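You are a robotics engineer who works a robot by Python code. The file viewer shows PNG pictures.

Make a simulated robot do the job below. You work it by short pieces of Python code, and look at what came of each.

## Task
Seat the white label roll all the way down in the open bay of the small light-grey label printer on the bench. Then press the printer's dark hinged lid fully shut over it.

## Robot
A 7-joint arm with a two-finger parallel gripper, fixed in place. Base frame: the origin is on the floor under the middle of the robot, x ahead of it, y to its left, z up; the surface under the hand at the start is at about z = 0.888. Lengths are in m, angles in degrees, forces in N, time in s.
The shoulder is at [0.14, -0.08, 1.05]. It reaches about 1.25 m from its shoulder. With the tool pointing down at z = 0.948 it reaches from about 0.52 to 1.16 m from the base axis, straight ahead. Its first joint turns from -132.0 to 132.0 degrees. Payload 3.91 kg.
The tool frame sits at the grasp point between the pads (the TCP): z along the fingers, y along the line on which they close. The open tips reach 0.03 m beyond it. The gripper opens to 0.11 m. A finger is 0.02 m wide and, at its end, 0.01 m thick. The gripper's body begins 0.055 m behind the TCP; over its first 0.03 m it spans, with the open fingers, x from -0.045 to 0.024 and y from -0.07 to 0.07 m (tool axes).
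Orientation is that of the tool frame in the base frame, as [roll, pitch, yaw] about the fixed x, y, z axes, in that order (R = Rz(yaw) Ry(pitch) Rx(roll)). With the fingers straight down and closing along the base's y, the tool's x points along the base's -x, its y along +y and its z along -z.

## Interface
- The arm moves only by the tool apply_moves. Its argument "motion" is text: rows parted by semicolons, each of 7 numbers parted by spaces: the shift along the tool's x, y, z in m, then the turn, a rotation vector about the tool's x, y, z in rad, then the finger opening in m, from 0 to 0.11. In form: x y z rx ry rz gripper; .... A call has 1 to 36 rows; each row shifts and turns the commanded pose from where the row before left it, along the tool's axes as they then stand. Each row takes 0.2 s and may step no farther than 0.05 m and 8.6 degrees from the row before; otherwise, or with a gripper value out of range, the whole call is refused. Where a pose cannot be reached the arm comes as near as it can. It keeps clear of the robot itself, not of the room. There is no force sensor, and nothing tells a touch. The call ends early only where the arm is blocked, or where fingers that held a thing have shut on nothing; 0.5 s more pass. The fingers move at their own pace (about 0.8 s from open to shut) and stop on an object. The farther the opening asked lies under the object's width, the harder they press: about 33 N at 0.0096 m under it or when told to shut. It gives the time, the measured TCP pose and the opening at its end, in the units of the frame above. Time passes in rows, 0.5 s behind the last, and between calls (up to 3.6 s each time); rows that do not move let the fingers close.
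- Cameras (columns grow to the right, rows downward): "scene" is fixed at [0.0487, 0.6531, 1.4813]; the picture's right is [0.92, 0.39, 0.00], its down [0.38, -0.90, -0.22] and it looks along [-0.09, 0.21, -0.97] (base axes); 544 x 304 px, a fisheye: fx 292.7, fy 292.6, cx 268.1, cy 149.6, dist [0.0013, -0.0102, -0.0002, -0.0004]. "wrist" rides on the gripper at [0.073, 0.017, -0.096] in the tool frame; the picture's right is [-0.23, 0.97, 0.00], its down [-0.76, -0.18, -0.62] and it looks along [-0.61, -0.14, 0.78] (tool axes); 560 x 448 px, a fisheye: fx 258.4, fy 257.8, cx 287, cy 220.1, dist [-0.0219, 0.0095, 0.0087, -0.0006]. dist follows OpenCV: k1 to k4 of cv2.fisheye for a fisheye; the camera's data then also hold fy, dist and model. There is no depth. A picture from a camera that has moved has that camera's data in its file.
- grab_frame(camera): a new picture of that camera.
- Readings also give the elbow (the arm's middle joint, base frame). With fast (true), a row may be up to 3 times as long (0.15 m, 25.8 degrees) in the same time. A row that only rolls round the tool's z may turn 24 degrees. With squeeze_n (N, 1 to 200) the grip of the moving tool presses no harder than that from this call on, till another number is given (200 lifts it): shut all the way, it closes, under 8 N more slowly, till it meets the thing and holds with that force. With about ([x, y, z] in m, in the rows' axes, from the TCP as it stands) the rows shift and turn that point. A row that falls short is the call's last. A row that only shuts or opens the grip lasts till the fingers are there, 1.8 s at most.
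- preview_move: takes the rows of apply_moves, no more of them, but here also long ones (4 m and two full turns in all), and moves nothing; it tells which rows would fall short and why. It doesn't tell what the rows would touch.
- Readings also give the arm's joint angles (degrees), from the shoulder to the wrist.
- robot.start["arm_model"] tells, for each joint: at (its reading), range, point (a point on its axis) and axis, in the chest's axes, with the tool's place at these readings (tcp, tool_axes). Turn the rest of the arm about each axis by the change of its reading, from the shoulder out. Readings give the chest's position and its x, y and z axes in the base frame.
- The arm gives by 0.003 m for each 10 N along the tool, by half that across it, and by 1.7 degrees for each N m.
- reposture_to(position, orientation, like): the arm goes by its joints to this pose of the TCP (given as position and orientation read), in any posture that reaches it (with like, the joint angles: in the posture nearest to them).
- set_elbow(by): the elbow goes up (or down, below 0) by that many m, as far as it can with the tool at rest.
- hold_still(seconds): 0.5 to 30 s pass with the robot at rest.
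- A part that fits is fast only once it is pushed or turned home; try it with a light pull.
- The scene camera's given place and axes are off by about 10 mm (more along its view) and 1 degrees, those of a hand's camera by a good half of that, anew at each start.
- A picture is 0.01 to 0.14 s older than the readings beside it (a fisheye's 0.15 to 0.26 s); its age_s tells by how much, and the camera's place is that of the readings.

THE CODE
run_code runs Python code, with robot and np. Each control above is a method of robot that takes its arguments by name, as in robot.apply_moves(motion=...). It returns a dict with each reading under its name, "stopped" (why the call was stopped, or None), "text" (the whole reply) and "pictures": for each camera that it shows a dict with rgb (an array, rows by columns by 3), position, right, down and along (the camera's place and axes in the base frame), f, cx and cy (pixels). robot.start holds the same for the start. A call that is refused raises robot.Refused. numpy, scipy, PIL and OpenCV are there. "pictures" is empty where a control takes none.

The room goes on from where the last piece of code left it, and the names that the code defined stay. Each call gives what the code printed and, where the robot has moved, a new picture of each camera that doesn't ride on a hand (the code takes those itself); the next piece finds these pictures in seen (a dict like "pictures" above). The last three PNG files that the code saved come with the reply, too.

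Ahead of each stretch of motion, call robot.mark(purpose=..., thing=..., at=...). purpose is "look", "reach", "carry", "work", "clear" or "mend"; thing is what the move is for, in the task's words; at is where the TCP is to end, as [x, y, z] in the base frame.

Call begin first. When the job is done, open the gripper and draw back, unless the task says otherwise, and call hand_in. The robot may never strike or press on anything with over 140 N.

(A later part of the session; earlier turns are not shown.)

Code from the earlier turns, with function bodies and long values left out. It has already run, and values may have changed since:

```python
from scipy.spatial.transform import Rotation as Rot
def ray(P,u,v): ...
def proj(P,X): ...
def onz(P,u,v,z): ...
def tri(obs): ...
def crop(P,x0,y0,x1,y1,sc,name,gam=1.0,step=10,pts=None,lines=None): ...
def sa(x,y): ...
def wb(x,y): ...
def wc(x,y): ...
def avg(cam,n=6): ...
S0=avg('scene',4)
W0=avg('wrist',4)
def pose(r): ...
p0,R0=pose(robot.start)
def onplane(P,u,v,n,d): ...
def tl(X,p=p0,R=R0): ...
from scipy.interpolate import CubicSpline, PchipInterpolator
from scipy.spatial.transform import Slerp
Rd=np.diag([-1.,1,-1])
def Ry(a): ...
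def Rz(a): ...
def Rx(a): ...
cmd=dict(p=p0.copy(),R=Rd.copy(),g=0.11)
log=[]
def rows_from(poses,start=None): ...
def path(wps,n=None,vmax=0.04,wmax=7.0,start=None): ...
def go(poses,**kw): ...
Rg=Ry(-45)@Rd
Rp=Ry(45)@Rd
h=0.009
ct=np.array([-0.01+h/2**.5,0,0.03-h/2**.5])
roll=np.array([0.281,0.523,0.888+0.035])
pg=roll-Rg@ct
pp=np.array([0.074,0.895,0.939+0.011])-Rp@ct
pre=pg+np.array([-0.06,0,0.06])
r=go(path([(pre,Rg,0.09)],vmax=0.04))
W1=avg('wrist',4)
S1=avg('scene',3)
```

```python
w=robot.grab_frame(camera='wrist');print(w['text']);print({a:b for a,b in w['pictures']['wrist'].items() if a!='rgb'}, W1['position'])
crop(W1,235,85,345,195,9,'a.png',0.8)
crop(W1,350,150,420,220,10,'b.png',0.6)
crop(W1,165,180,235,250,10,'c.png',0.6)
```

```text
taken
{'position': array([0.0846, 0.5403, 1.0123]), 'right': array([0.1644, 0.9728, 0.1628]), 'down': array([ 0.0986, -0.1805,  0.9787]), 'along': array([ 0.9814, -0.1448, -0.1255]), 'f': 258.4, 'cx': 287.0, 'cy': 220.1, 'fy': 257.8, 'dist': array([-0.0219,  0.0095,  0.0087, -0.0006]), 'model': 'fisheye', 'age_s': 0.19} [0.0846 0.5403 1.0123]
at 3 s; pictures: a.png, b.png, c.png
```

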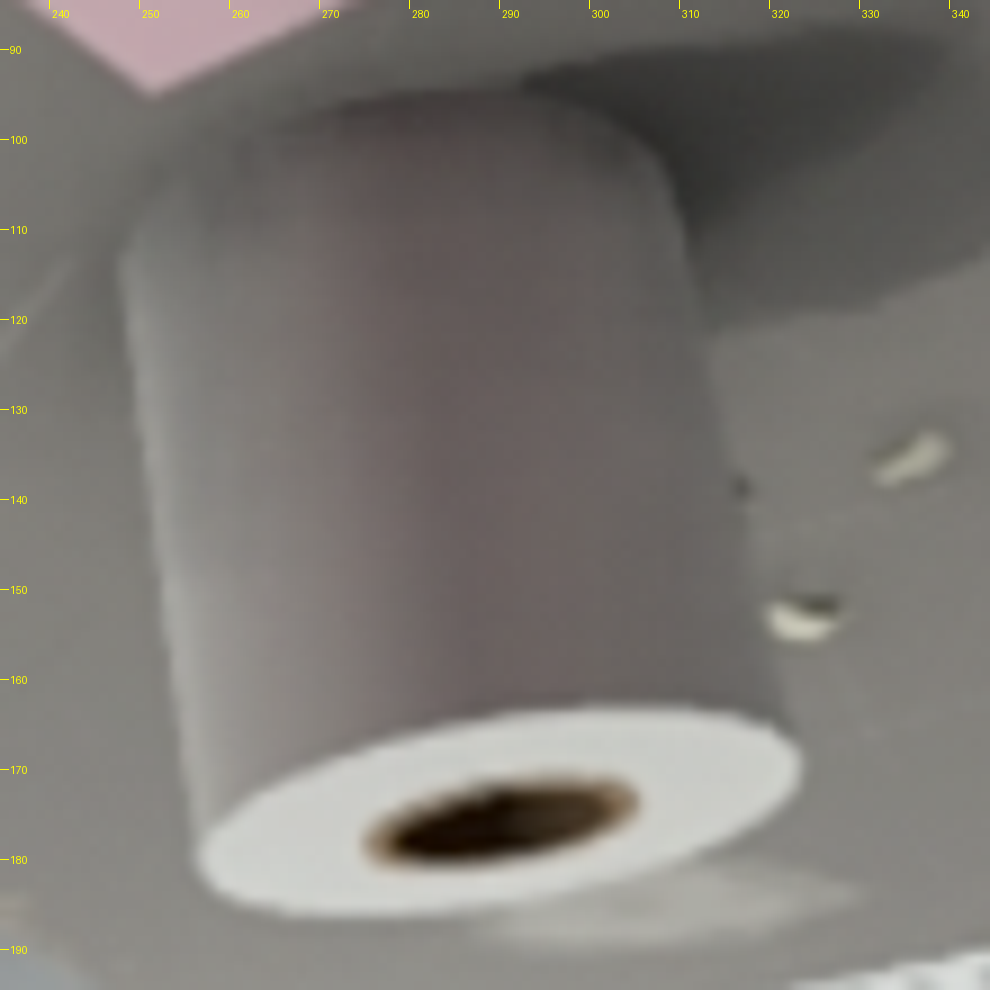

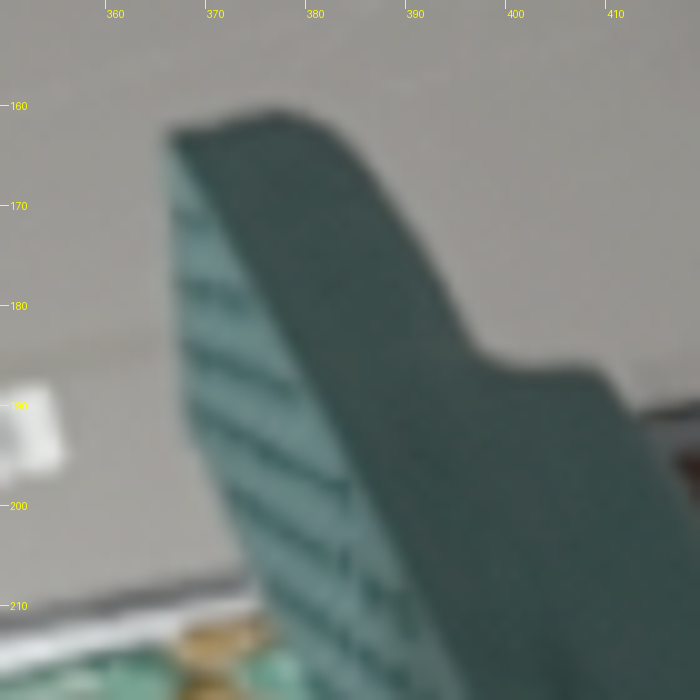

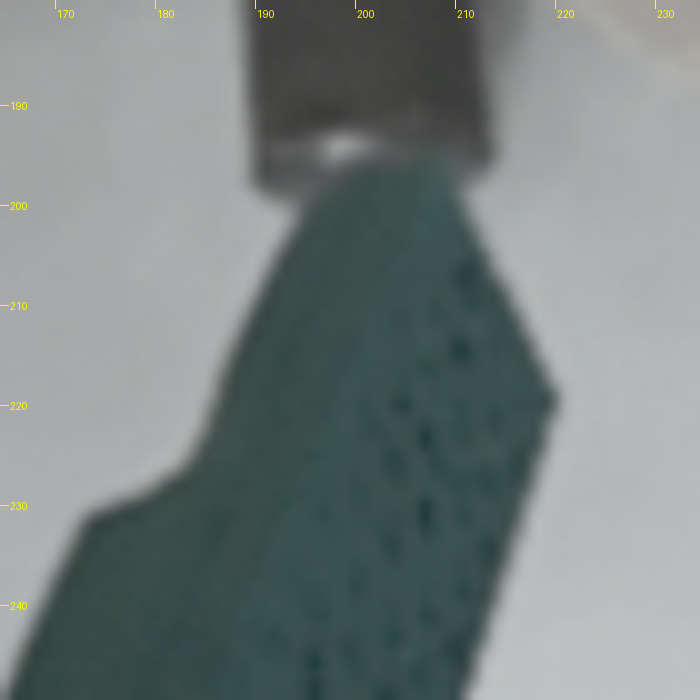

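```python
from scipy.optimize import least_squares
Cm=np.array([0.0724,0.0178,-0.0956])
def camR(P): return np.c_[P['right'],P['down'],P['along']]
def orth(M): 
    U,_,V=np.linalg.svd(M);return U@V
p1,R1=pose(log[0][1])
Rm=orth(R0.T@camR(W0)+R1.T@camR(W1))
print(Rm.T)
def toolpose(W,rd=None):
    R=orth(camR(W))@Rm.T; p=W['position']-R@Cm
    if rd is not None:
        pr,Rr=pose(rd); p=(p+pr)/2; R=orth(R+Rr)
    return p,R
views={'W0':(W0,*toolpose(W0,robot.start)),'W1':(W1,*toolpose(W1,log[0][1]))}
def mk(P,c,R): Q=dict(P);Q.update(position=c,right=R[:,0],down=R[:,1],along=R[:,2]);return Q
s3=lambda x,y:('S',x/3-.5,y/3-.5)
w2=lambda n,x,y:(n,x/2-.5,y/2-.5)
cr=lambda n,x0,y0,sc:(lambda x,y:(n,x0+x/sc-.5,y0+y/sc-.5))
SA=cr('S',265,25,7);WB=cr('W0',385,130,8);WC=cr('W0',250,190,9);A1=cr('W1',235,85,9);SB=cr('S',295,75,15);WB2=cr('W0',425,150,18);WC2=cr('W0',268,245,18)
pts={'y1':[s3(656,647),w2('W0',597,271)],'y2':[s3(792,718),w2('W0',611,368)],'y3':[s3(693,901),w2('W0',469,388)],'y4':[s3(561,827),w2('W0',442,298)],
'p1':[s3(858,721),WC(602,80)],'p2':[s3(1010,732),WC(787,379),w2('W1',884,63)],'p3':[WC(290,585),A1(152,97)],'p4':[WC(72,331),w2('W1',282,41)],
'crumb':[('S',384,298.2),WC2(843,587),A1(912,458)],
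'bayFL':[SB(135,563),WB2(232,245)],'bayFR':[SB(600,752),WB2(200,775)],'bayBR':[SB(745,366),WB2(615,697)],'bayBL':[SB(290,175),WB(620,244)],
'bodyBR':[SA(671,499),WB(641,544)],'lidtipR':[SA(722,268),WB(903,680)],'lidtopR':[SA(738,210),WB(950,645)],'lidhingeR':[SA(620,455),WB(671,499)],'tabR':[SA(675,152),WB(1012,605)],
'tare':[s3(1351,690),w2('W1',909,314)],'disp':[s3(1266,659),w2('W1',958,271)]}
flat=['y1','y2','y3','y4','p1','p2','p3','p4']
fing=[(1,.055,383.5,159.5),(-1,.055,384.3,190.1),(1,-.055,194.3,198.9),(-1,-.055,206.7,220.5),(1,.045,366,162.4),(-1,.045,368.3,193),(1,-.045,208.3,195.2),(-1,-.045,220.4,219.5)]
top=[WC2(*q) for q in [(207,660),(622,655),(415,528),(415,785),(270,563),(560,560),(270,752),(560,748)]]+[A1(*q) for q in [(197,858),(802,765),(620,706),(500,717),(400,744),(300,783),(250,907),(350,917),(500,900),(650,860),(750,817),(730,714)]]
bot=[A1(*q) for q in [(450,90),(540,97),(620,123),(660,155),(350,103)]]+[WC2(415,200)]
def bundle(verbose=True):
    names=list(pts);vn=list(views)
    def cams(x):
        C={}; Rw=Rot.from_rotvec(x[3:6]).as_matrix()@Rm; cw=Cm+x[0:3]
        C['T']=mk(W0,cw,Rw)
        C['S']=mk(S0,S0['position']+x[6:9],Rot.from_rotvec(x[9:12]).as_matrix()@orth(camR(S0)))
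        for i,n in enumerate(vn):
            W,p,R=views[n]; e=x[19+6*i:25+6*i]; R=Rot.from_rotvec(e[3:]).as_matrix()@R
            C[n]=mk(W,p+e[:3]+R@cw,R@Rw)
        return C
    o=19+6*len(vn)
    x0=np.zeros(o+3*len(names)); x0[12:19]=[.888,.281,.523,.0275,.06,.01,.03]
    C=cams(x0)
    for i,n in enumerate(names): x0[o+3*i:o+3+3*i]=tri([(C[c],u,v) for c,u,v in pts[n]])[0]
    def res(x):
        C=cams(x); zt,cx,cy,rr,H,fw,fz=x[12:19]
        e=[x[0:3]/.004,x[3:6]/.008,x[6:9]/.009,x[9:12]/.014,[(zt-.888)/.002,(fw-.01)/.001,(fz-.03)/.001]]
        for i in range(len(vn)): e.append(x[19+6*i:25+6*i]/([.0008]*3+[.002]*3))
        for i,n in enumerate(names):
            X=x[o+3*i:o+3+3*i]
            for c,u,v in pts[n]: e.append((proj(C[c],X)[0]-[u,v])/.5)
            if n in flat: e.append([(X[2]-zt-.0005)/.0004])
        for s,y,u,v in fing: e.append((proj(C['T'],np.array([s*fw,y,fz]))[0]-[u,v])/.8)
        th=np.linspace(0,2*np.pi,181)
        for L,z in ((top,zt+H),(bot,zt)):
            ci=np.c_[cx+rr*np.cos(th),cy+rr*np.sin(th),z+0*th]; pr={}
            for c,u,v in L:
                if c not in pr: pr[c]=proj(C[c],ci)
                q=pr[c]; m=(q[1:]+q[:-1])/2; j=np.argmin(((m-[u,v])**2).sum(1)); t=q[j+1]-q[j]; t/=np.linalg.norm(t); d=np.array([u,v])-q[j]
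                e.append([(t[0]*d[1]-t[1]*d[0])/.5])
        return np.concatenate(e)
    s=least_squares(res,x0,x_scale=.001,loss='soft_l1',f_scale=1.5); x=s.x
    sd=np.sqrt(np.diag(np.linalg.inv(s.jac.T@s.jac)))
    PX={n:x[o+3*i:o+3+3*i] for i,n in enumerate(names)}; C=cams(x)
    print('cost',s.cost,len(s.fun),'wrist',x[:3],np.degrees(x[3:6]),'scene',x[6:9],np.degrees(x[9:12]));print('zt cx cy r H fw fz',x[12:19],sd[12:19])
    for i,n in enumerate(vn): print(n,x[19+6*i:25+6*i])
    for i,n in enumerate(names): print(n,PX[n],sd[o+3*i:o+3+3*i],[np.round(proj(C[c],PX[n])[0]-[u,v],1).tolist() for c,u,v in pts[n]])
    return x,C,PX
x,C,PX=bundle()
```

```text
[[-0.2268  0.9739  0.0013]
 [-0.7629 -0.1768 -0.6219]
 [-0.6055 -0.1421  0.7831]]
cost 19.693081655846562 161 wrist [ 0.0036 -0.0001  0.003 ] [ 0.145  -0.3882  0.256 ] scene [-0.0048  0.001   0.0029] [-0.7027 -0.6087  0.2212]
zt cx cy r H fw fz [0.8864 0.2849 0.5178 0.0279 0.0612 0.0096 0.0288] [0.0014 0.0023 0.001  0.0003 0.0006 0.0002 0.0012]
W0 [ 0.0004 -0.0001  0.0003 -0.0003 -0.001   0.0001]
W1 [-0.0004  0.0001 -0.0001  0.0013  0.0005 -0.0002]
y1 [-0.0436  0.6072  0.8869] [0.0014 0.0013 0.0015] [[0.0, -0.2], [-0.2, 0.1]]
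y2 [0.0604 0.5995 0.887 ] [0.0016 0.0013 0.0015] [[-0.0, 0.1], [0.1, -0.1]]
y3 [0.0494 0.4517 0.8869] [0.0017 0.0015 0.0015] [[-0.1, 0.0], [0.1, 0.1]]
y4 [-0.0545  0.4606  0.8869] [0.0015 0.0016 0.0015] [[0.0, -0.0], [-0.0, -0.0]]
p1 [0.1018 0.6153 0.8869] [0.0017 0.0013 0.0015] [[-0.1, -0.1], [-0.1, 0.2]]
p2 [0.2035 0.6459 0.8869] [0.0018 0.0013 0.0015] [[0.2, 0.3], [-0.7, -0.2], [0.2, 0.0]]
p3 [0.2479 0.5036 0.8869] [0.0022 0.001  0.0015] [[-0.1, -0.2], [0.1, 0.1]]
p4 [0.1462 0.474  0.8869] [0.0015 0.0011 0.0015] [[0.4, -0.1], [-0.1, 0.0]]
crumb [0.3551 0.5693 0.8901] [0.003  0.0012 0.0019] [[-0.0, 0.0], [0.1, -0.1], [-0.0, 0.0]]
bayFL [0.0351 0.8605 0.9373] [0.002  0.0022 0.0036] [[-0.0, 0.1], [0.1, -0.0]]
bayFR [0.1014 0.8605 0.9408] [0.0024 0.0021 0.0036] [[0.0, -0.2], [-0.2, 0.0]]
bayBR [0.1022 0.9211 0.9394] [0.0025 0.0026 0.0039] [[-0.0, 0.2], [0.2, -0.0]]
bayBL [0.0349 0.9203 0.9392] [0.0022 0.0028 0.0039] [[-0.0, 0.6], [0.6, -0.1]]
bodyBR [0.1325 0.9446 0.937 ] [0.0027 0.0028 0.004 ] [[-0.0, 0.0], [0.0, -0.0]]
lidtipR [0.1113 0.9662 1.0305] [0.0031 0.0033 0.0038] [[0.0, -0.3], [-0.4, 0.0]]
lidtopR [0.1122 0.9913 1.0221] [0.0031 0.0036 0.0039] [[-0.0, 0.1], [0.1, -0.0]]
lidhingeR [0.1126 0.9469 0.9446] [0.0026 0.0029 0.004 ] [[-0.0, 0.2], [0.2, -0.0]]
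tabR [0.0889 0.9914 1.0365] [0.003  0.0037 0.0038] [[0.0, -0.4], [-0.5, 0.1]]
tare [0.4418 0.7592 0.9145] [0.0032 0.0021 0.0021] [[0.1, 0.1], [0.1, -0.1]]
disp [0.359  0.7576 0.9123] [0.0025 0.0019 0.0019] [[-0.2, -0.3], [-0.2, 0.1]]
at 3 s; pictures: none, as the robot has not moved
```

```python
cmd['p']=cmd['p']+np.array([0.001,-0.0007,-0.001])
h=0.010; ct=np.array([-0.0098+h/2**.5,0,0.0293-h/2**.5])
roll=np.array([0.2849,0.5178,0.8864+0.034]); pg=roll-Rg@ct
robot.mark(purpose='reach',thing='white label roll',at=pg.tolist())
r=go(path([(pg,Rg,0.075)],vmax=0.025))
W2=avg('wrist',4); views['W2']=(W2,*toolpose(W2,r))
def wcam(W,p,R): return mk(W,p+R@C['T']['position'],R@camR(C['T']))
def cyl(c,ax,rr,H):
    ax=np.array(ax,float);a=np.cross(ax,[0,1,0]);a/=np.linalg.norm(a);b=np.cross(ax,a);th=np.linspace(0,2*np.pi,61)
    return [c+s*ax*H/2+rr*(np.outer(np.cos(th),a)+np.outer(np.sin(th),b)) for s in(-1,1)]
crop(wcam(*views['W2']),180,90,400,310,5,'a.png',0.7,lines=cyl(np.array([x[13],x[14],x[12]+x[16]/2]),[0,0,1],x[15],x[16]))
```

```text
t: 4.8
position: [0.2694, 0.5155, 0.9339]
orientation: [-179.8, 45.1, -179.8]
finger_gap: 0.0752
joint angles: [-99.4, 30.9, -9.5, 120.1, -59.1, 48.8, 139.2]
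elbow: [0.0947, 0.2329, 1.4933]
joints allow a turn about the tool's z of: [50.0, -320.0]
chest position: [0.1398, 0.0003, 1.0491]
chest axes: [[1.0, 0.0, 0.0], [0.0, 1.0, 0.0], [0.0, 0.0, 1.0]]
stopped None err [ 0.0021 -0.0023 -0.0003] [-0.1411 -0.1002  0.0585]
wrist noise 1.63667287976434
at 5 s; pictures: scene, a.png
```

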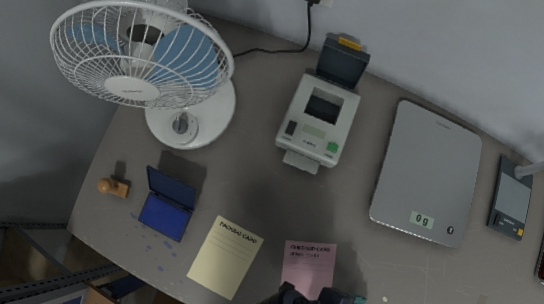

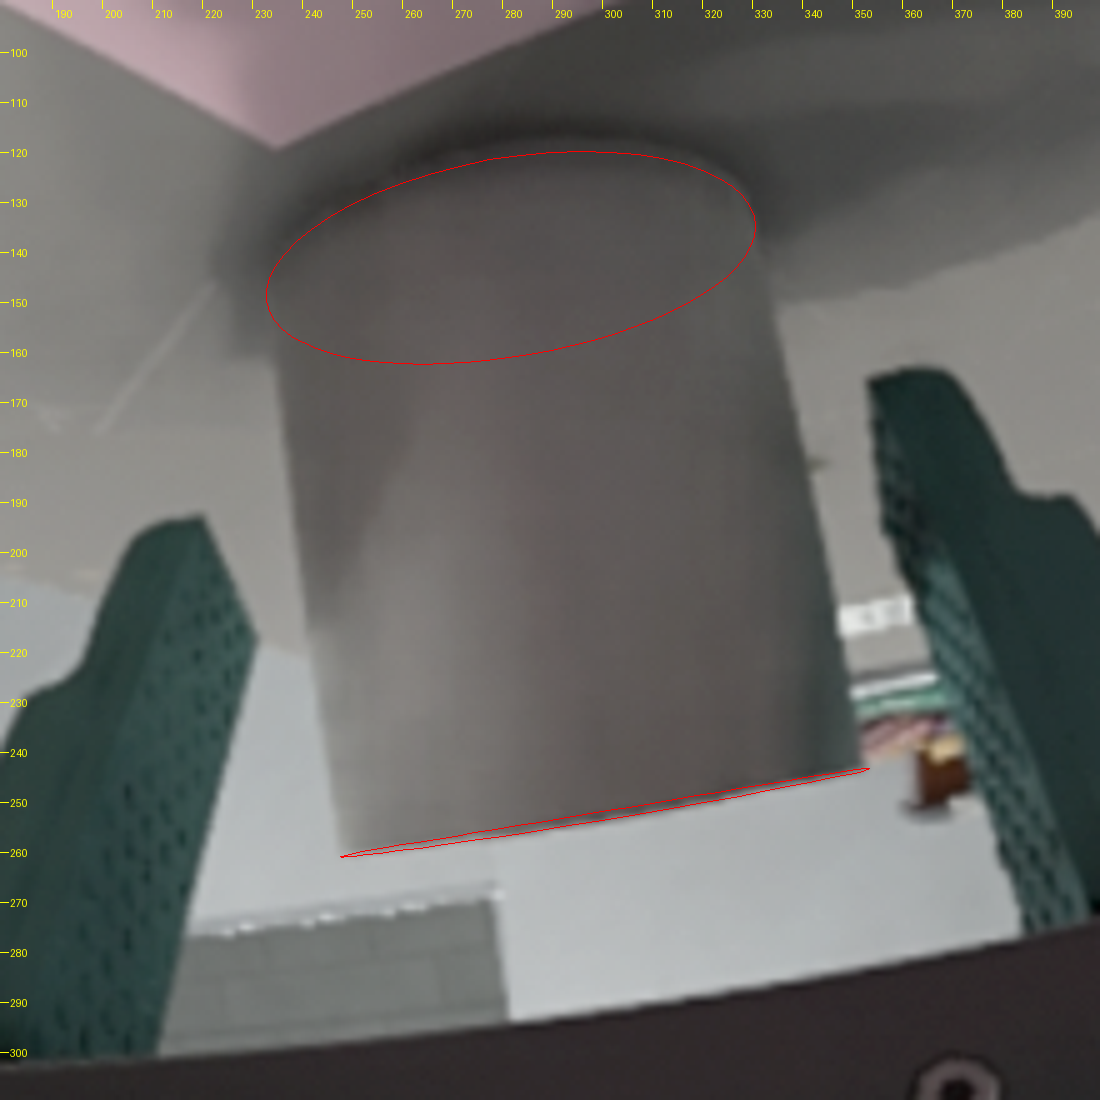

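```python
print(views['W2'][1]-cmd['p'])
r=go([(cmd['p']+[0,0.0008,0],Rg,0.045)],squeeze_n=28)
W3=avg('wrist',4); views['W3']=(W3,*toolpose(W3,r)); print(views['W3'][1]-cmd['p'])
rc=np.array([x[13],x[14],x[12]+x[16]/2])
crop(wcam(*views['W3']),180,90,400,310,5,'a.png',0.7,lines=cyl(rc,[0,0,1],x[15],x[16]))
```

```text
[ 0.002  -0.0019 -0.    ]
t: 5.9
position: [0.2688, 0.5197, 0.9361]
orientation: [-179.8, 45.1, -179.8]
finger_gap: 0.0531
joint angles: [-99.4, 31.0, -9.4, 119.8, -58.9, 49.0, 139.0]
elbow: [0.0947, 0.2329, 1.4933]
joints allow a turn about the tool's z of: [50.0, -320.0]
chest position: [0.1398, 0.0002, 1.0491]
chest axes: [[1.0, 0.0, 0.0], [0.0, 1.0, 0.0], [0.0, 0.0, 1.0]]
stopped None err [0.0015 0.0011 0.0019] [-0.1411 -0.1002  0.0585]
wrist noise 2.4232415067378428
[0.0014 0.0005 0.0016]
at 6 s; pictures: scene, a.png
```

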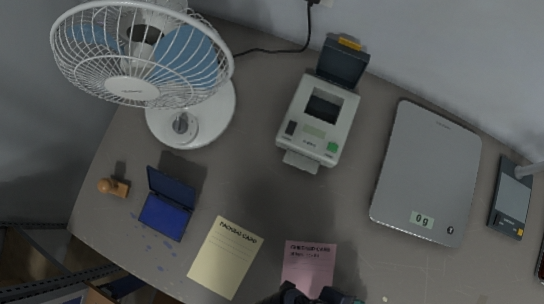

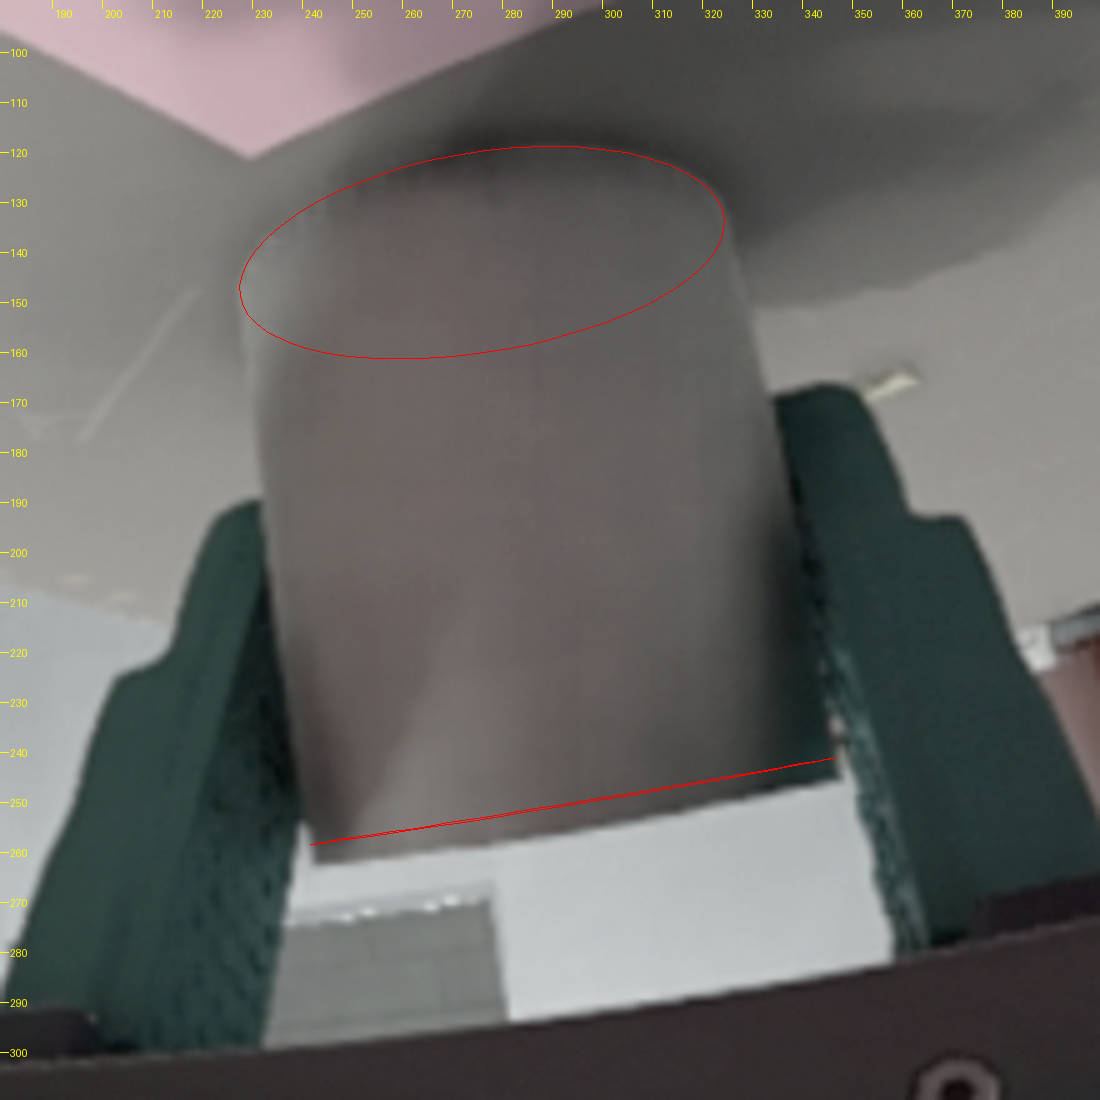

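```python
cmd['p']=cmd['p']+np.array([0.0009,-0.0003,0.0005])
rt=Rg.T@(rc-views['W2'][1]); rt[1]=0; print('roll in tool',rt)
Sc=C['S']
bay=np.array([onz(Sc,*pts[n][0][1:],.9385) for n in('bayFL','bayFR','bayBR','bayBL')]);print(bay,bay.mean(0))
E=[onz(Sc,*SA(*q)[1:],.9385) for q in [(76,785),(272,343),(671,503),(507,960)]];print(E)
bc=bay.mean(0)
hov=np.array([bc[0],bc[1],.9385+.028+.018])
def tcp(c,R): return c-R@rt
R_a=Ry(-38)@Rd;R_b=Ry(38)@Rd
wps=[(tcp(rc+[-0.008,0.012,0.05],R_a),R_a,.045),(tcp(np.array([.19,.68,1.025]),Rd),Rd,.045),(tcp(hov+[.018,-.045,.032],R_b),R_b,.045),(tcp(hov,Rp),Rp,.045)]
ps=path(wps,vmax=0.032,wmax=6.5);print(len(ps))
print(robot.preview_move(motion=rows_from(ps))['text'])
robot.mark(purpose='carry',thing='white label roll',at=tcp(np.array([bc[0],bc[1],.950]),Rp).tolist())
r=go(ps)
W4=avg('wrist',4);S4=avg('scene',4); views['W4']=(W4,*toolpose(W4,r))
crop(W4,0,0,560,448,2,'a.png',0.8,step=50)
crop(S4,265,25,405,185,6,'b.png',0.7)
```

```text
roll in tool [0.0011 0.     0.0231]
[[0.0351 0.8603 0.9385]
 [0.1017 0.861  0.9385]
 [0.1022 0.9219 0.9385]
 [0.0345 0.922  0.9385]] [0.0684 0.8913 0.9385]
[array([0.0034, 0.7915, 0.9385]), array([0.0043, 0.9404, 0.9385]), array([0.1326, 0.9426, 0.9385]), array([0.1319, 0.793 , 0.9385])]
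18
every row is in reach
t: 10.3
position: [0.0856, 0.8933, 1.0003]
orientation: [179.8, -44.9, 179.9]
finger_gap: 0.053
joint angles: [-72.8, 63.3, 30.3, 49.9, 18.8, 72.8, 82.1]
elbow: [0.2681, 0.4064, 1.2577]
joints allow a turn about the tool's z of: [100.0, -280.0]
chest position: [0.1398, 0.0003, 1.0491]
chest axes: [[1.0, 0.0, 0.0], [0.0, 1.0, -0.0001], [0.0, 0.0001, 1.0]]
stopped None err [0.0001 0.002  0.0002] [ 0.1415 -0.1001 -0.2413]
wrist noise 1.1799890703137783
scene noise 1.1576004314332942
at 10 s; pictures: scene, a.png, b.png
```

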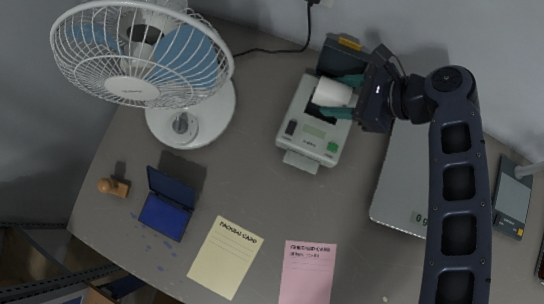

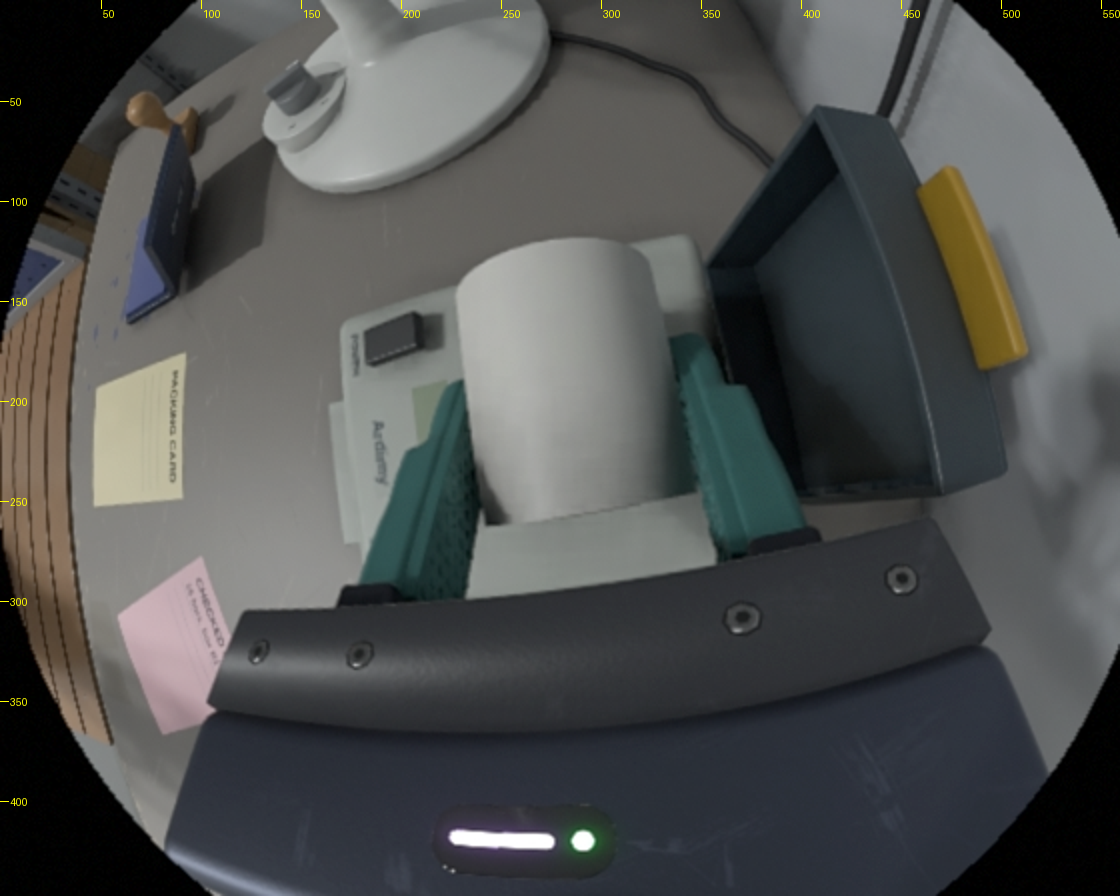

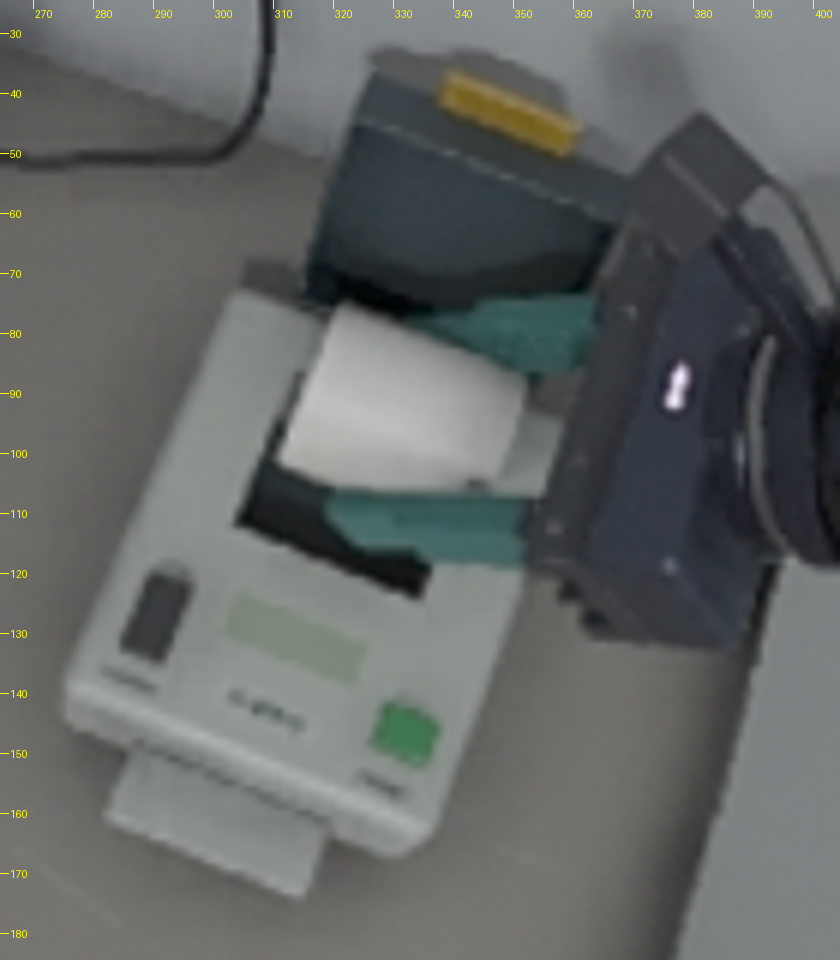

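```python
def rect(c,w,d,z): return [np.array([c[0]+a*w/2,c[1]+b*d/2,z]) for a,b in[(-1,-1),(1,-1),(1,1),(-1,1),(-1,-1)]]
def dens(L,n=10): return np.concatenate([np.linspace(a,b,n) for a,b in zip(L,L[1:])])
Wc=wcam(W4,cmd['p'],cmd['R'])
crop(Wc,160,105,380,290,5,'a.png',0.7,lines=cyl(hov,[1,0,0],x[15],x[16])+[dens(rect(bc,.067,.061,.9385)),dens(E+[E[0]])])
crop(W4,340,40,520,260,5,'b.png',0.6)
crop(mk(S4,Sc['position'],camR(Sc)),295,60,385,135,12,'c.png',0.6,lines=cyl(hov,[1,0,0],x[15],x[16]))
```

```text
at 10 s; pictures: a.png, b.png, c.png
```

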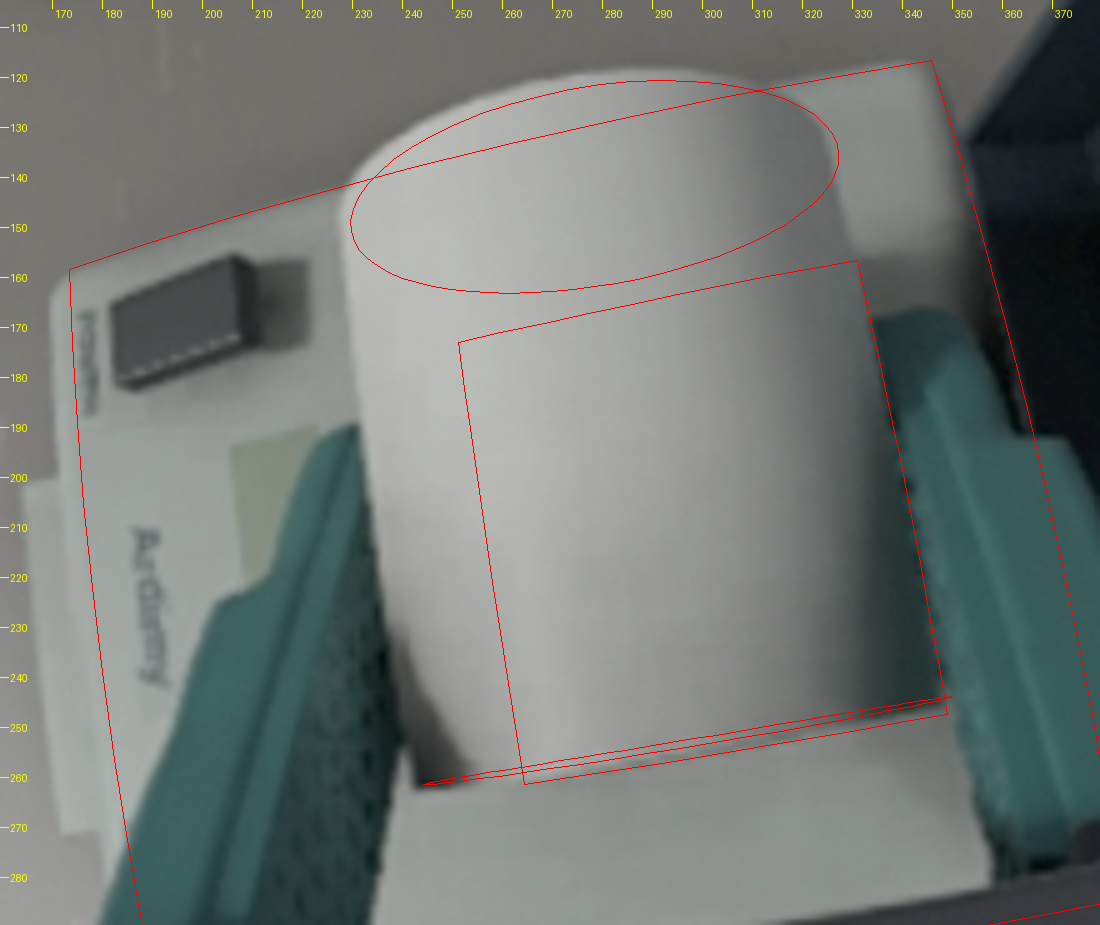

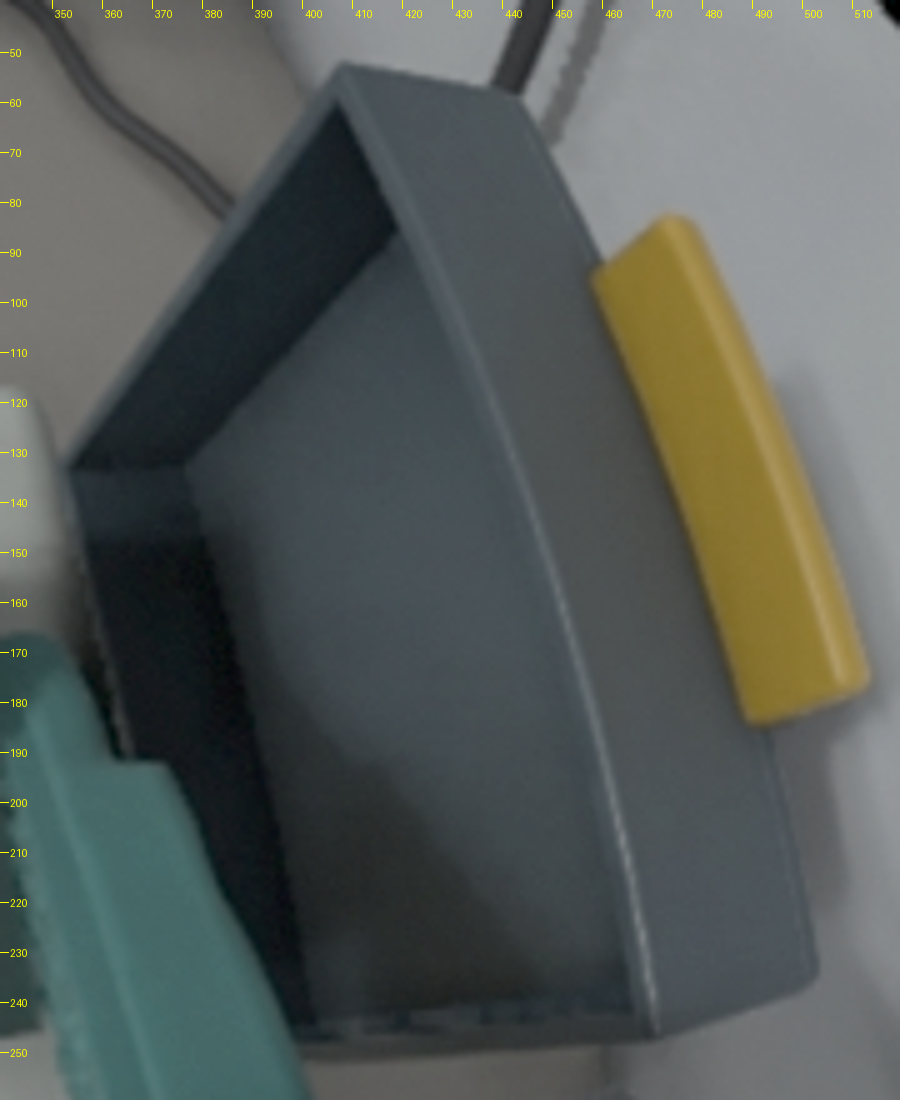

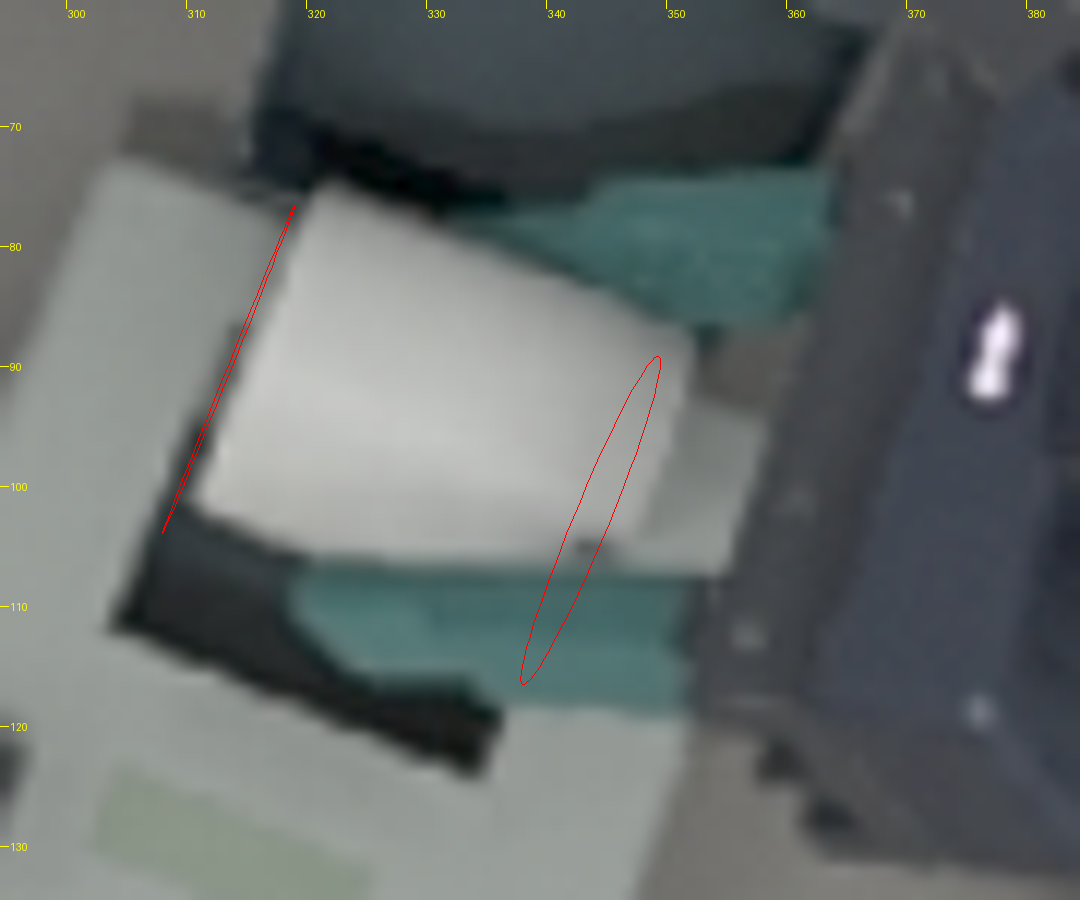

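```python
A4=cr('W4',160,105,5);B4=cr('W4',340,40,5);C4=cr('S',295,60,12)
off=np.array([0.0009,-0.0003,0.0005])
# blend commanded and read poses
def blend(n,pc,Rc,w=.7): 
    W,p,R=views[n]; views[n]=(W,w*pc+(1-w)*p,orth(w*Rc+(1-w)*R))
blend('W1',log[0][0]['p']+[0.001,-0.0007,-0.001]+off,Rg);blend('W2',log[1][0]['p']+off,Rg);blend('W4',cmd['p'],Rp);views.pop('W3',None)
pts['y1'].append(w2('W4',186,352));pts['y2'].append(w2('W4',183,499));pts['y3'].append(w2('W4',95,506));pts['y4'].append(w2('W4',96,388))
pts['p1'].append(w2('W4',202,557));pts['p4'].append(w2('W4',117,617));pts['p3']+= [w2('W4',163,735),cr('W2',180,90,5)(276,150)]
pts['lidtipR'].append(B4(657,1038));pts['lidtopR'].append(B4(820,975));pts['tabR'].append(B4(868,684))
pts['lidtipL']=[SA(414,138),B4(342,62)];pts['lidtopL']=[SA(438,84),B4(518,93)];pts['tabL']=[SA(524,82),B4(676,212)]
pts['lidhingeL']=[SA(352,350),B4(60,466)]
pts['lcdFL']=[SA(262,735),A4(230,446),WB(291,333)];pts['lcdBL']=[SA(281,690),A4(318,425),WB(347,325)]
pts['sw']=[SA(182,719),A4(178,316),WB(284,262)]
pts['trayL']=[SA(121,950),A4(22,482)];pts['trayR']=[SA(354,1050),A4(62,835)]
pts['scr1']=[C4(902,203),w2('W4',742,617)];pts['scr2']=[C4(797,498),w2('W4',360,654)];pts['scr3']=[C4(748,635),w2('W4',259,651)]
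fing+=[(1,.0376,180+866/5-.5,90+379/5-.5),(1,-.0376,180+204/5-.5,90+513/5-.5),(-1,-.0376,180+259/5-.5,90+638/5-.5)]
x,C,PX=bundle()
```

```text
cost 33.26417455648398 255 wrist [0.0033 0.     0.002 ] [ 0.2511 -0.2057  0.1665] scene [-0.0027 -0.0005  0.0009] [-0.6645 -0.2871  0.5192]
zt cx cy r H fw fz [0.8865 0.2831 0.5182 0.0278 0.0612 0.0096 0.0282] [0.0011 0.0018 0.0007 0.0003 0.0005 0.0002 0.0011]
W0 [ 0.0008 -0.0002 -0.0001 -0.0013 -0.0005  0.0005]
W1 [-0.0013  0.0002 -0.001   0.0016  0.001   0.0002]
W2 [ 0.0002 -0.0004  0.0005 -0.0002  0.      0.0001]
W4 [ 0.0001  0.0005  0.0007 -0.0001 -0.0007 -0.0004]
y1 [-0.0448  0.6062  0.887 ] [0.001  0.0011 0.0011] [[-0.0, -0.6], [-0.3, 0.0], [-0.0, 0.2]]
y2 [0.0597 0.5989 0.8869] [0.001  0.001  0.0011] [[0.2, 0.1], [0.1, 0.1], [-0.2, -0.2]]
y3 [0.0493 0.4513 0.8868] [0.0012 0.0013 0.0011] [[0.0, 0.0], [0.3, 0.2], [-0.6, -0.2]]
y4 [-0.0546  0.4593  0.8871] [0.0012 0.0014 0.0011] [[-0.0, 0.0], [-0.1, 0.2], [0.4, -0.1]]
p1 [0.1008 0.6147 0.887 ] [0.0011 0.0009 0.0011] [[0.1, -0.1], [-0.1, 0.3], [-0.0, -0.1]]
p2 [0.2014 0.6456 0.8869] [0.0012 0.0009 0.0011] [[0.2, 0.2], [-0.7, -0.3], [0.2, 0.1]]
p3 [0.2457 0.5039 0.8871] [0.0016 0.0008 0.0011] [[-0.1, -0.4], [0.0, -0.4], [-0.0, 0.5], [-0.0, 0.1]]
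p4 [0.1451 0.4736 0.887 ] [0.0012 0.001  0.0011] [[0.3, -0.1], [-0.1, 0.1], [0.4, -0.2]]
crumb [0.3526 0.5697 0.8898] [0.0025 0.0009 0.0016] [[-0.0, 0.2], [0.1, -0.1], [0.0, 0.0]]
bayFL [0.033  0.8587 0.938 ] [0.0012 0.0015 0.0027] [[0.0, -0.1], [-0.1, 0.0]]
bayFR [0.099 0.859 0.941] [0.0014 0.0015 0.0028] [[0.0, -0.3], [-0.3, 0.1]]
bayBR [0.0995 0.9192 0.9398] [0.0015 0.0019 0.003 ] [[-0.0, 0.1], [0.1, -0.0]]
bayBL [0.0325 0.9181 0.9399] [0.0013 0.0019 0.0029] [[-0.0, 0.5], [0.5, -0.1]]
bodyBR [0.1296 0.9427 0.9373] [0.0017 0.0021 0.0031] [[0.0, -0.0], [-0.0, 0.0]]
lidtipR [0.1099 0.965  1.0291] [0.001  0.0016 0.0022] [[0.4, -0.2], [-0.7, 0.1], [0.0, -0.1]]
lidtopR [0.1094 0.9889 1.0219] [0.0011 0.0019 0.0022] [[-0.1, 0.1], [-0.1, -0.0], [0.1, 0.0]]
lidhingeR [0.1098 0.9449 0.9449] [0.0016 0.0021 0.003 ] [[-0.0, 0.2], [0.2, -0.0]]
tabR [0.0867 0.9897 1.0361] [0.001  0.0017 0.0017] [[0.1, -0.6], [-0.6, 0.1], [-0.0, -0.0]]
tare [0.4385 0.7593 0.913 ] [0.0028 0.0015 0.0019] [[0.1, 0.3], [0.2, -0.1]]
disp [0.356  0.7575 0.9112] [0.0022 0.0014 0.0017] [[-0.1, -0.3], [-0.2, 0.1]]
lidtipL [0.0217 0.9634 1.0314] [0.0014 0.0012 0.0017] [[0.1, -0.3], [-0.1, 0.0]]
lidtopL [0.0217 0.9849 1.0262] [0.0015 0.0016 0.0019] [[-0.2, 0.5], [0.1, -0.0]]
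tabL [0.0428 0.9884 1.0356] [0.0016 0.0021 0.0023] [[-0.4, 0.8], [0.2, -0.0]]
lidhingeL [0.0245 0.9401 0.9516] [0.0013 0.001  0.0026] [[-0.1, -0.5], [-0.1, 0.1]]
lcdFL [0.0435 0.8222 0.9406] [0.0009 0.0008 0.0014] [[-0.1, 0.3], [0.0, -0.0], [0.3, 0.0]]
lcdBL [0.0435 0.8375 0.9401] [0.0009 0.0008 0.0014] [[0.0, -0.1], [-0.1, 0.1], [0.2, -0.2]]
sw [0.0213 0.8168 0.9451] [0.0009 0.0008 0.0013] [[-0.1, -0.1], [-0.0, 0.1], [0.1, -0.1]]
trayL [0.0303 0.7576 0.9087] [0.0009 0.0011 0.0017] [[0.1, 0.1], [0.0, -0.0]]
trayR [0.1017 0.7575 0.9078] [0.0009 0.0011 0.0018] [[-0.4, -0.2], [0.0, 0.2]]
scr1 [0.1143 0.917  1.0625] [0.0012 0.0009 0.0025] [[-0.4, -0.0], [0.0, 0.0]]
scr2 [0.1143 0.8676 1.0628] [0.0009 0.001  0.0014] [[0.2, 0.0], [-0.0, -0.0]]
scr3 [0.1145 0.8465 1.0621] [0.0009 0.0012 0.0013] [[0.5, 0.1], [-0.0, -0.1]]
at 10 s; pictures: none, as the robot has not moved
```

```python
Sc=C['S'];Wc=C['W4']
zr=.940
bay=np.array([onz(Sc,*pts[n][0][1:],zr) for n in('bayFL','bayFR','bayBR','bayBL')]);print(bay,bay.mean(0))
bay2=np.array([onz(C['W0'],*pts[n][1][1:],zr) for n in('bayFL','bayFR','bayBR','bayBL')]);print(bay2,bay2.mean(0))
E=[onz(Sc,*SA(*q)[1:],zr) for q in [(76,785),(272,343),(671,503),(507,960)]];print(E)
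side=[A4(342,250),A4(358,410),A4(412,770),A4(851,230),A4(870,310),C4(420,212),C4(560,272),C4(660,320),C4(230,528),C4(280,548)]
endL=[A4(640,68),A4(520,85),A4(420,128),A4(360,178),A4(740,82),C4(203,490),C4(258,350),C4(308,215)]
endR=[A4(420,791),A4(660,761),A4(935,709),C4(690,390),C4(660,480)]
def fitroll(Cs,side,endL,endR,c0):
    def res(q):
        c=q[:3];ax=np.array([1,q[3],q[4]]);ax/=np.linalg.norm(ax);rr,H=q[5:7];e=[(rr-.0279)/.0004,(H-.0612)/.0006,q[3]/.01,q[4]/.02]
        for n,u,v in side:
            P=Cs[n];d=ray(P,u,v);m=np.cross(d,ax);m/=np.linalg.norm(m);e.append((abs(m@(c-P['position']))-rr)/np.linalg.norm(c-P['position'])*P['f']/.5)
        th=np.linspace(0,2*np.pi,721);a=np.cross(ax,[0,1,0]);a/=np.linalg.norm(a);b=np.cross(ax,a)
        for L,s in((endL,-1),(endR,1)):
            ci=c+s*ax*H/2+rr*(np.outer(np.cos(th),a)+np.outer(np.sin(th),b))
            for n,u,v in L:
                P=Cs[n]; vis=((P['position']-ci)*(ci-c-s*ax*H/2)).sum(1)>-.0005
                qq=proj(P,ci);m=(qq[1:]+qq[:-1])/2;j=np.argmin(((m-[u,v])**2).sum(1)+1e6*~vis[1:]);t=qq[j+1]-qq[j];t/=np.linalg.norm(t);d=np.array([u,v])-qq[j];e.append((t[0]*d[1]-t[1]*d[0])/.5)
        return np.array(e)
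    s=least_squares(res,np.r_[c0,0,0,.0279,.0612],x_scale=.001);print(s.x,np.round(s.fun,1));return s.x
q=fitroll(C,side,endL,endR,hov)
ax=np.array([1,q[3],q[4]])
crop(Wc,160,105,380,290,5,'a.png',0.7,lines=cyl(q[:3],ax,q[5],q[6])+[dens(rect(bay.mean(0),.0665,.061,zr)),dens(E+[E[0]])])
crop(mk(S4,Sc['position'],camR(Sc)),295,60,385,135,12,'c.png',0.6,lines=cyl(q[:3],ax,q[5],q[6])+[dens(rect(bay.mean(0),.0665,.061,zr))])
print('tcp',views['W4'][1]+x[19+18:19+21],cmd['p'])
```

```text
[[0.0331 0.8578 0.94  ]
 [0.0993 0.8587 0.94  ]
 [0.0994 0.9193 0.94  ]
 [0.0321 0.9191 0.94  ]] [0.066  0.8887 0.94  ]
[[0.0317 0.8576 0.94  ]
 [0.0998 0.8604 0.94  ]
 [0.0993 0.9188 0.94  ]
 [0.0325 0.9167 0.94  ]] [0.0658 0.8884 0.94  ]
[array([0.0019, 0.7893, 0.94  ]), array([0.0021, 0.9374, 0.94  ]), array([0.1295, 0.9399, 0.94  ]), array([0.1295, 0.7912, 0.94  ])]
[0.0699 0.892  0.9903 0.0036 0.0055 0.0274 0.0611] [-1.2 -0.1  0.4  0.3  0.2  0.8 -0.7 -0.7 -0.4  1.6  1.3  0.5  0.4  0.3
  1.   1.2 -0.4 -1.4 -1.3  0.  -0.   0.7  1.3 -0.6 -0.2 -0.7 -0.9]
tcp [0.0857 0.8922 1.0011] [0.0855 0.8913 1.0001]
at 10 s; pictures: a.png, c.png
```

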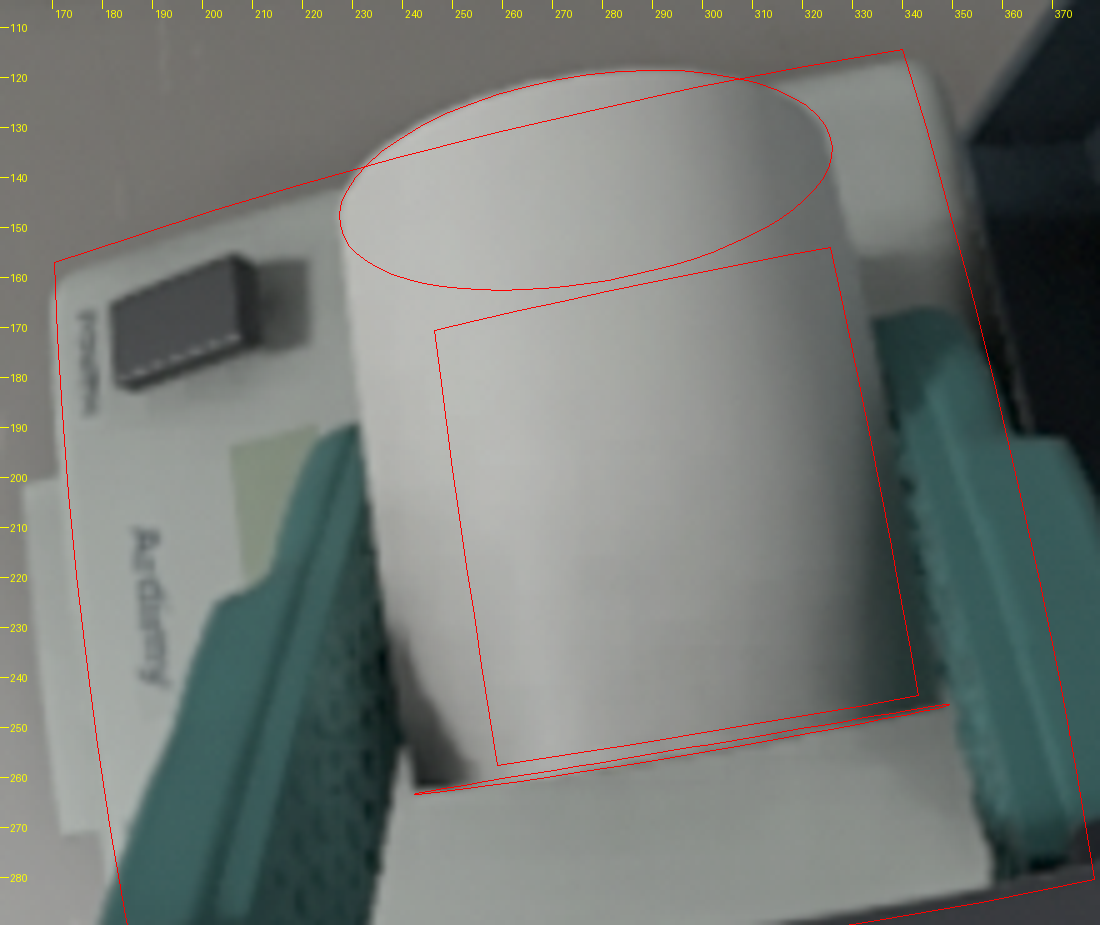

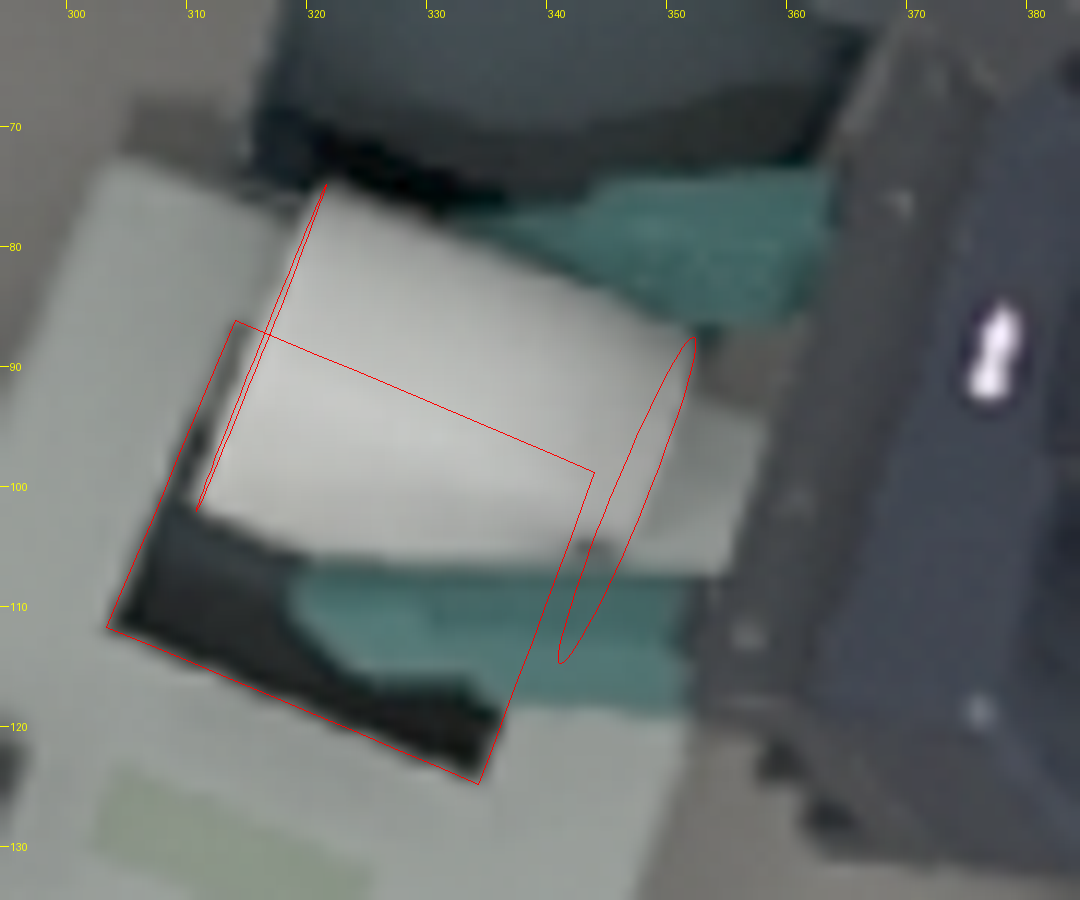

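```python
Rp2=Rz(0.4)@Rp
pa=cmd['p']+np.array([-0.0036,-0.0025,-0.013]); pb=cmd['p']+np.array([-0.0037,-0.0026,-0.0325])
robot.mark(purpose='carry',thing='white label roll',at=pb.tolist())
ps=path([(pa,Rp2,.045),(pb,Rp2,.045)],vmax=0.008);print(len(ps))
r=go(ps)
W5=avg('wrist',4);S5=avg('scene',4); views['W5']=(W5,*toolpose(W5,r)); blend('W5',cmd['p']+[0,.0005,.0005],Rp2)
c5=q[:3]+[-0.0037,-0.0026,-0.0325]
crop(wcam(*views['W5']),130,85,390,300,4,'a.png',0.7,lines=[dens(rect(bay.mean(0),.0665,.061,zr)),dens(E+[E[0]])],pts=[PX[k] for k in('lcdFL','lcdBL','sw','trayL')])
crop(mk(S5,Sc['position'],camR(Sc)),290,70,370,140,13,'c.png',0.8,lines=cyl(c5,ax,q[5],q[6]))
crop(S5,290,70,370,140,13,'b.png',1.0)
```

```text
6
t: 11.9
position: [0.083, 0.8891, 0.9681]
orientation: [-180.0, -45.3, -179.7]
finger_gap: 0.053
joint angles: [-72.6, 64.7, 30.4, 51.2, 18.9, 71.2, 80.3]
elbow: [0.2659, 0.4063, 1.2462]
joints allow a turn about the tool's z of: [100.0, -280.0]
chest position: [0.1398, 0.0003, 1.0491]
chest axes: [[1.0, 0.0, 0.0], [0.0, 1.0, -0.0001], [0.0, 0.0001, 1.0]]
stopped None err [0.0012 0.0004 0.0005] [-0.0018  0.3    -0.1   ]
wrist noise 1.337717569310235
scene noise 1.1563822706230524
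at 12 s; pictures: scene, a.png, c.png, b.png
```

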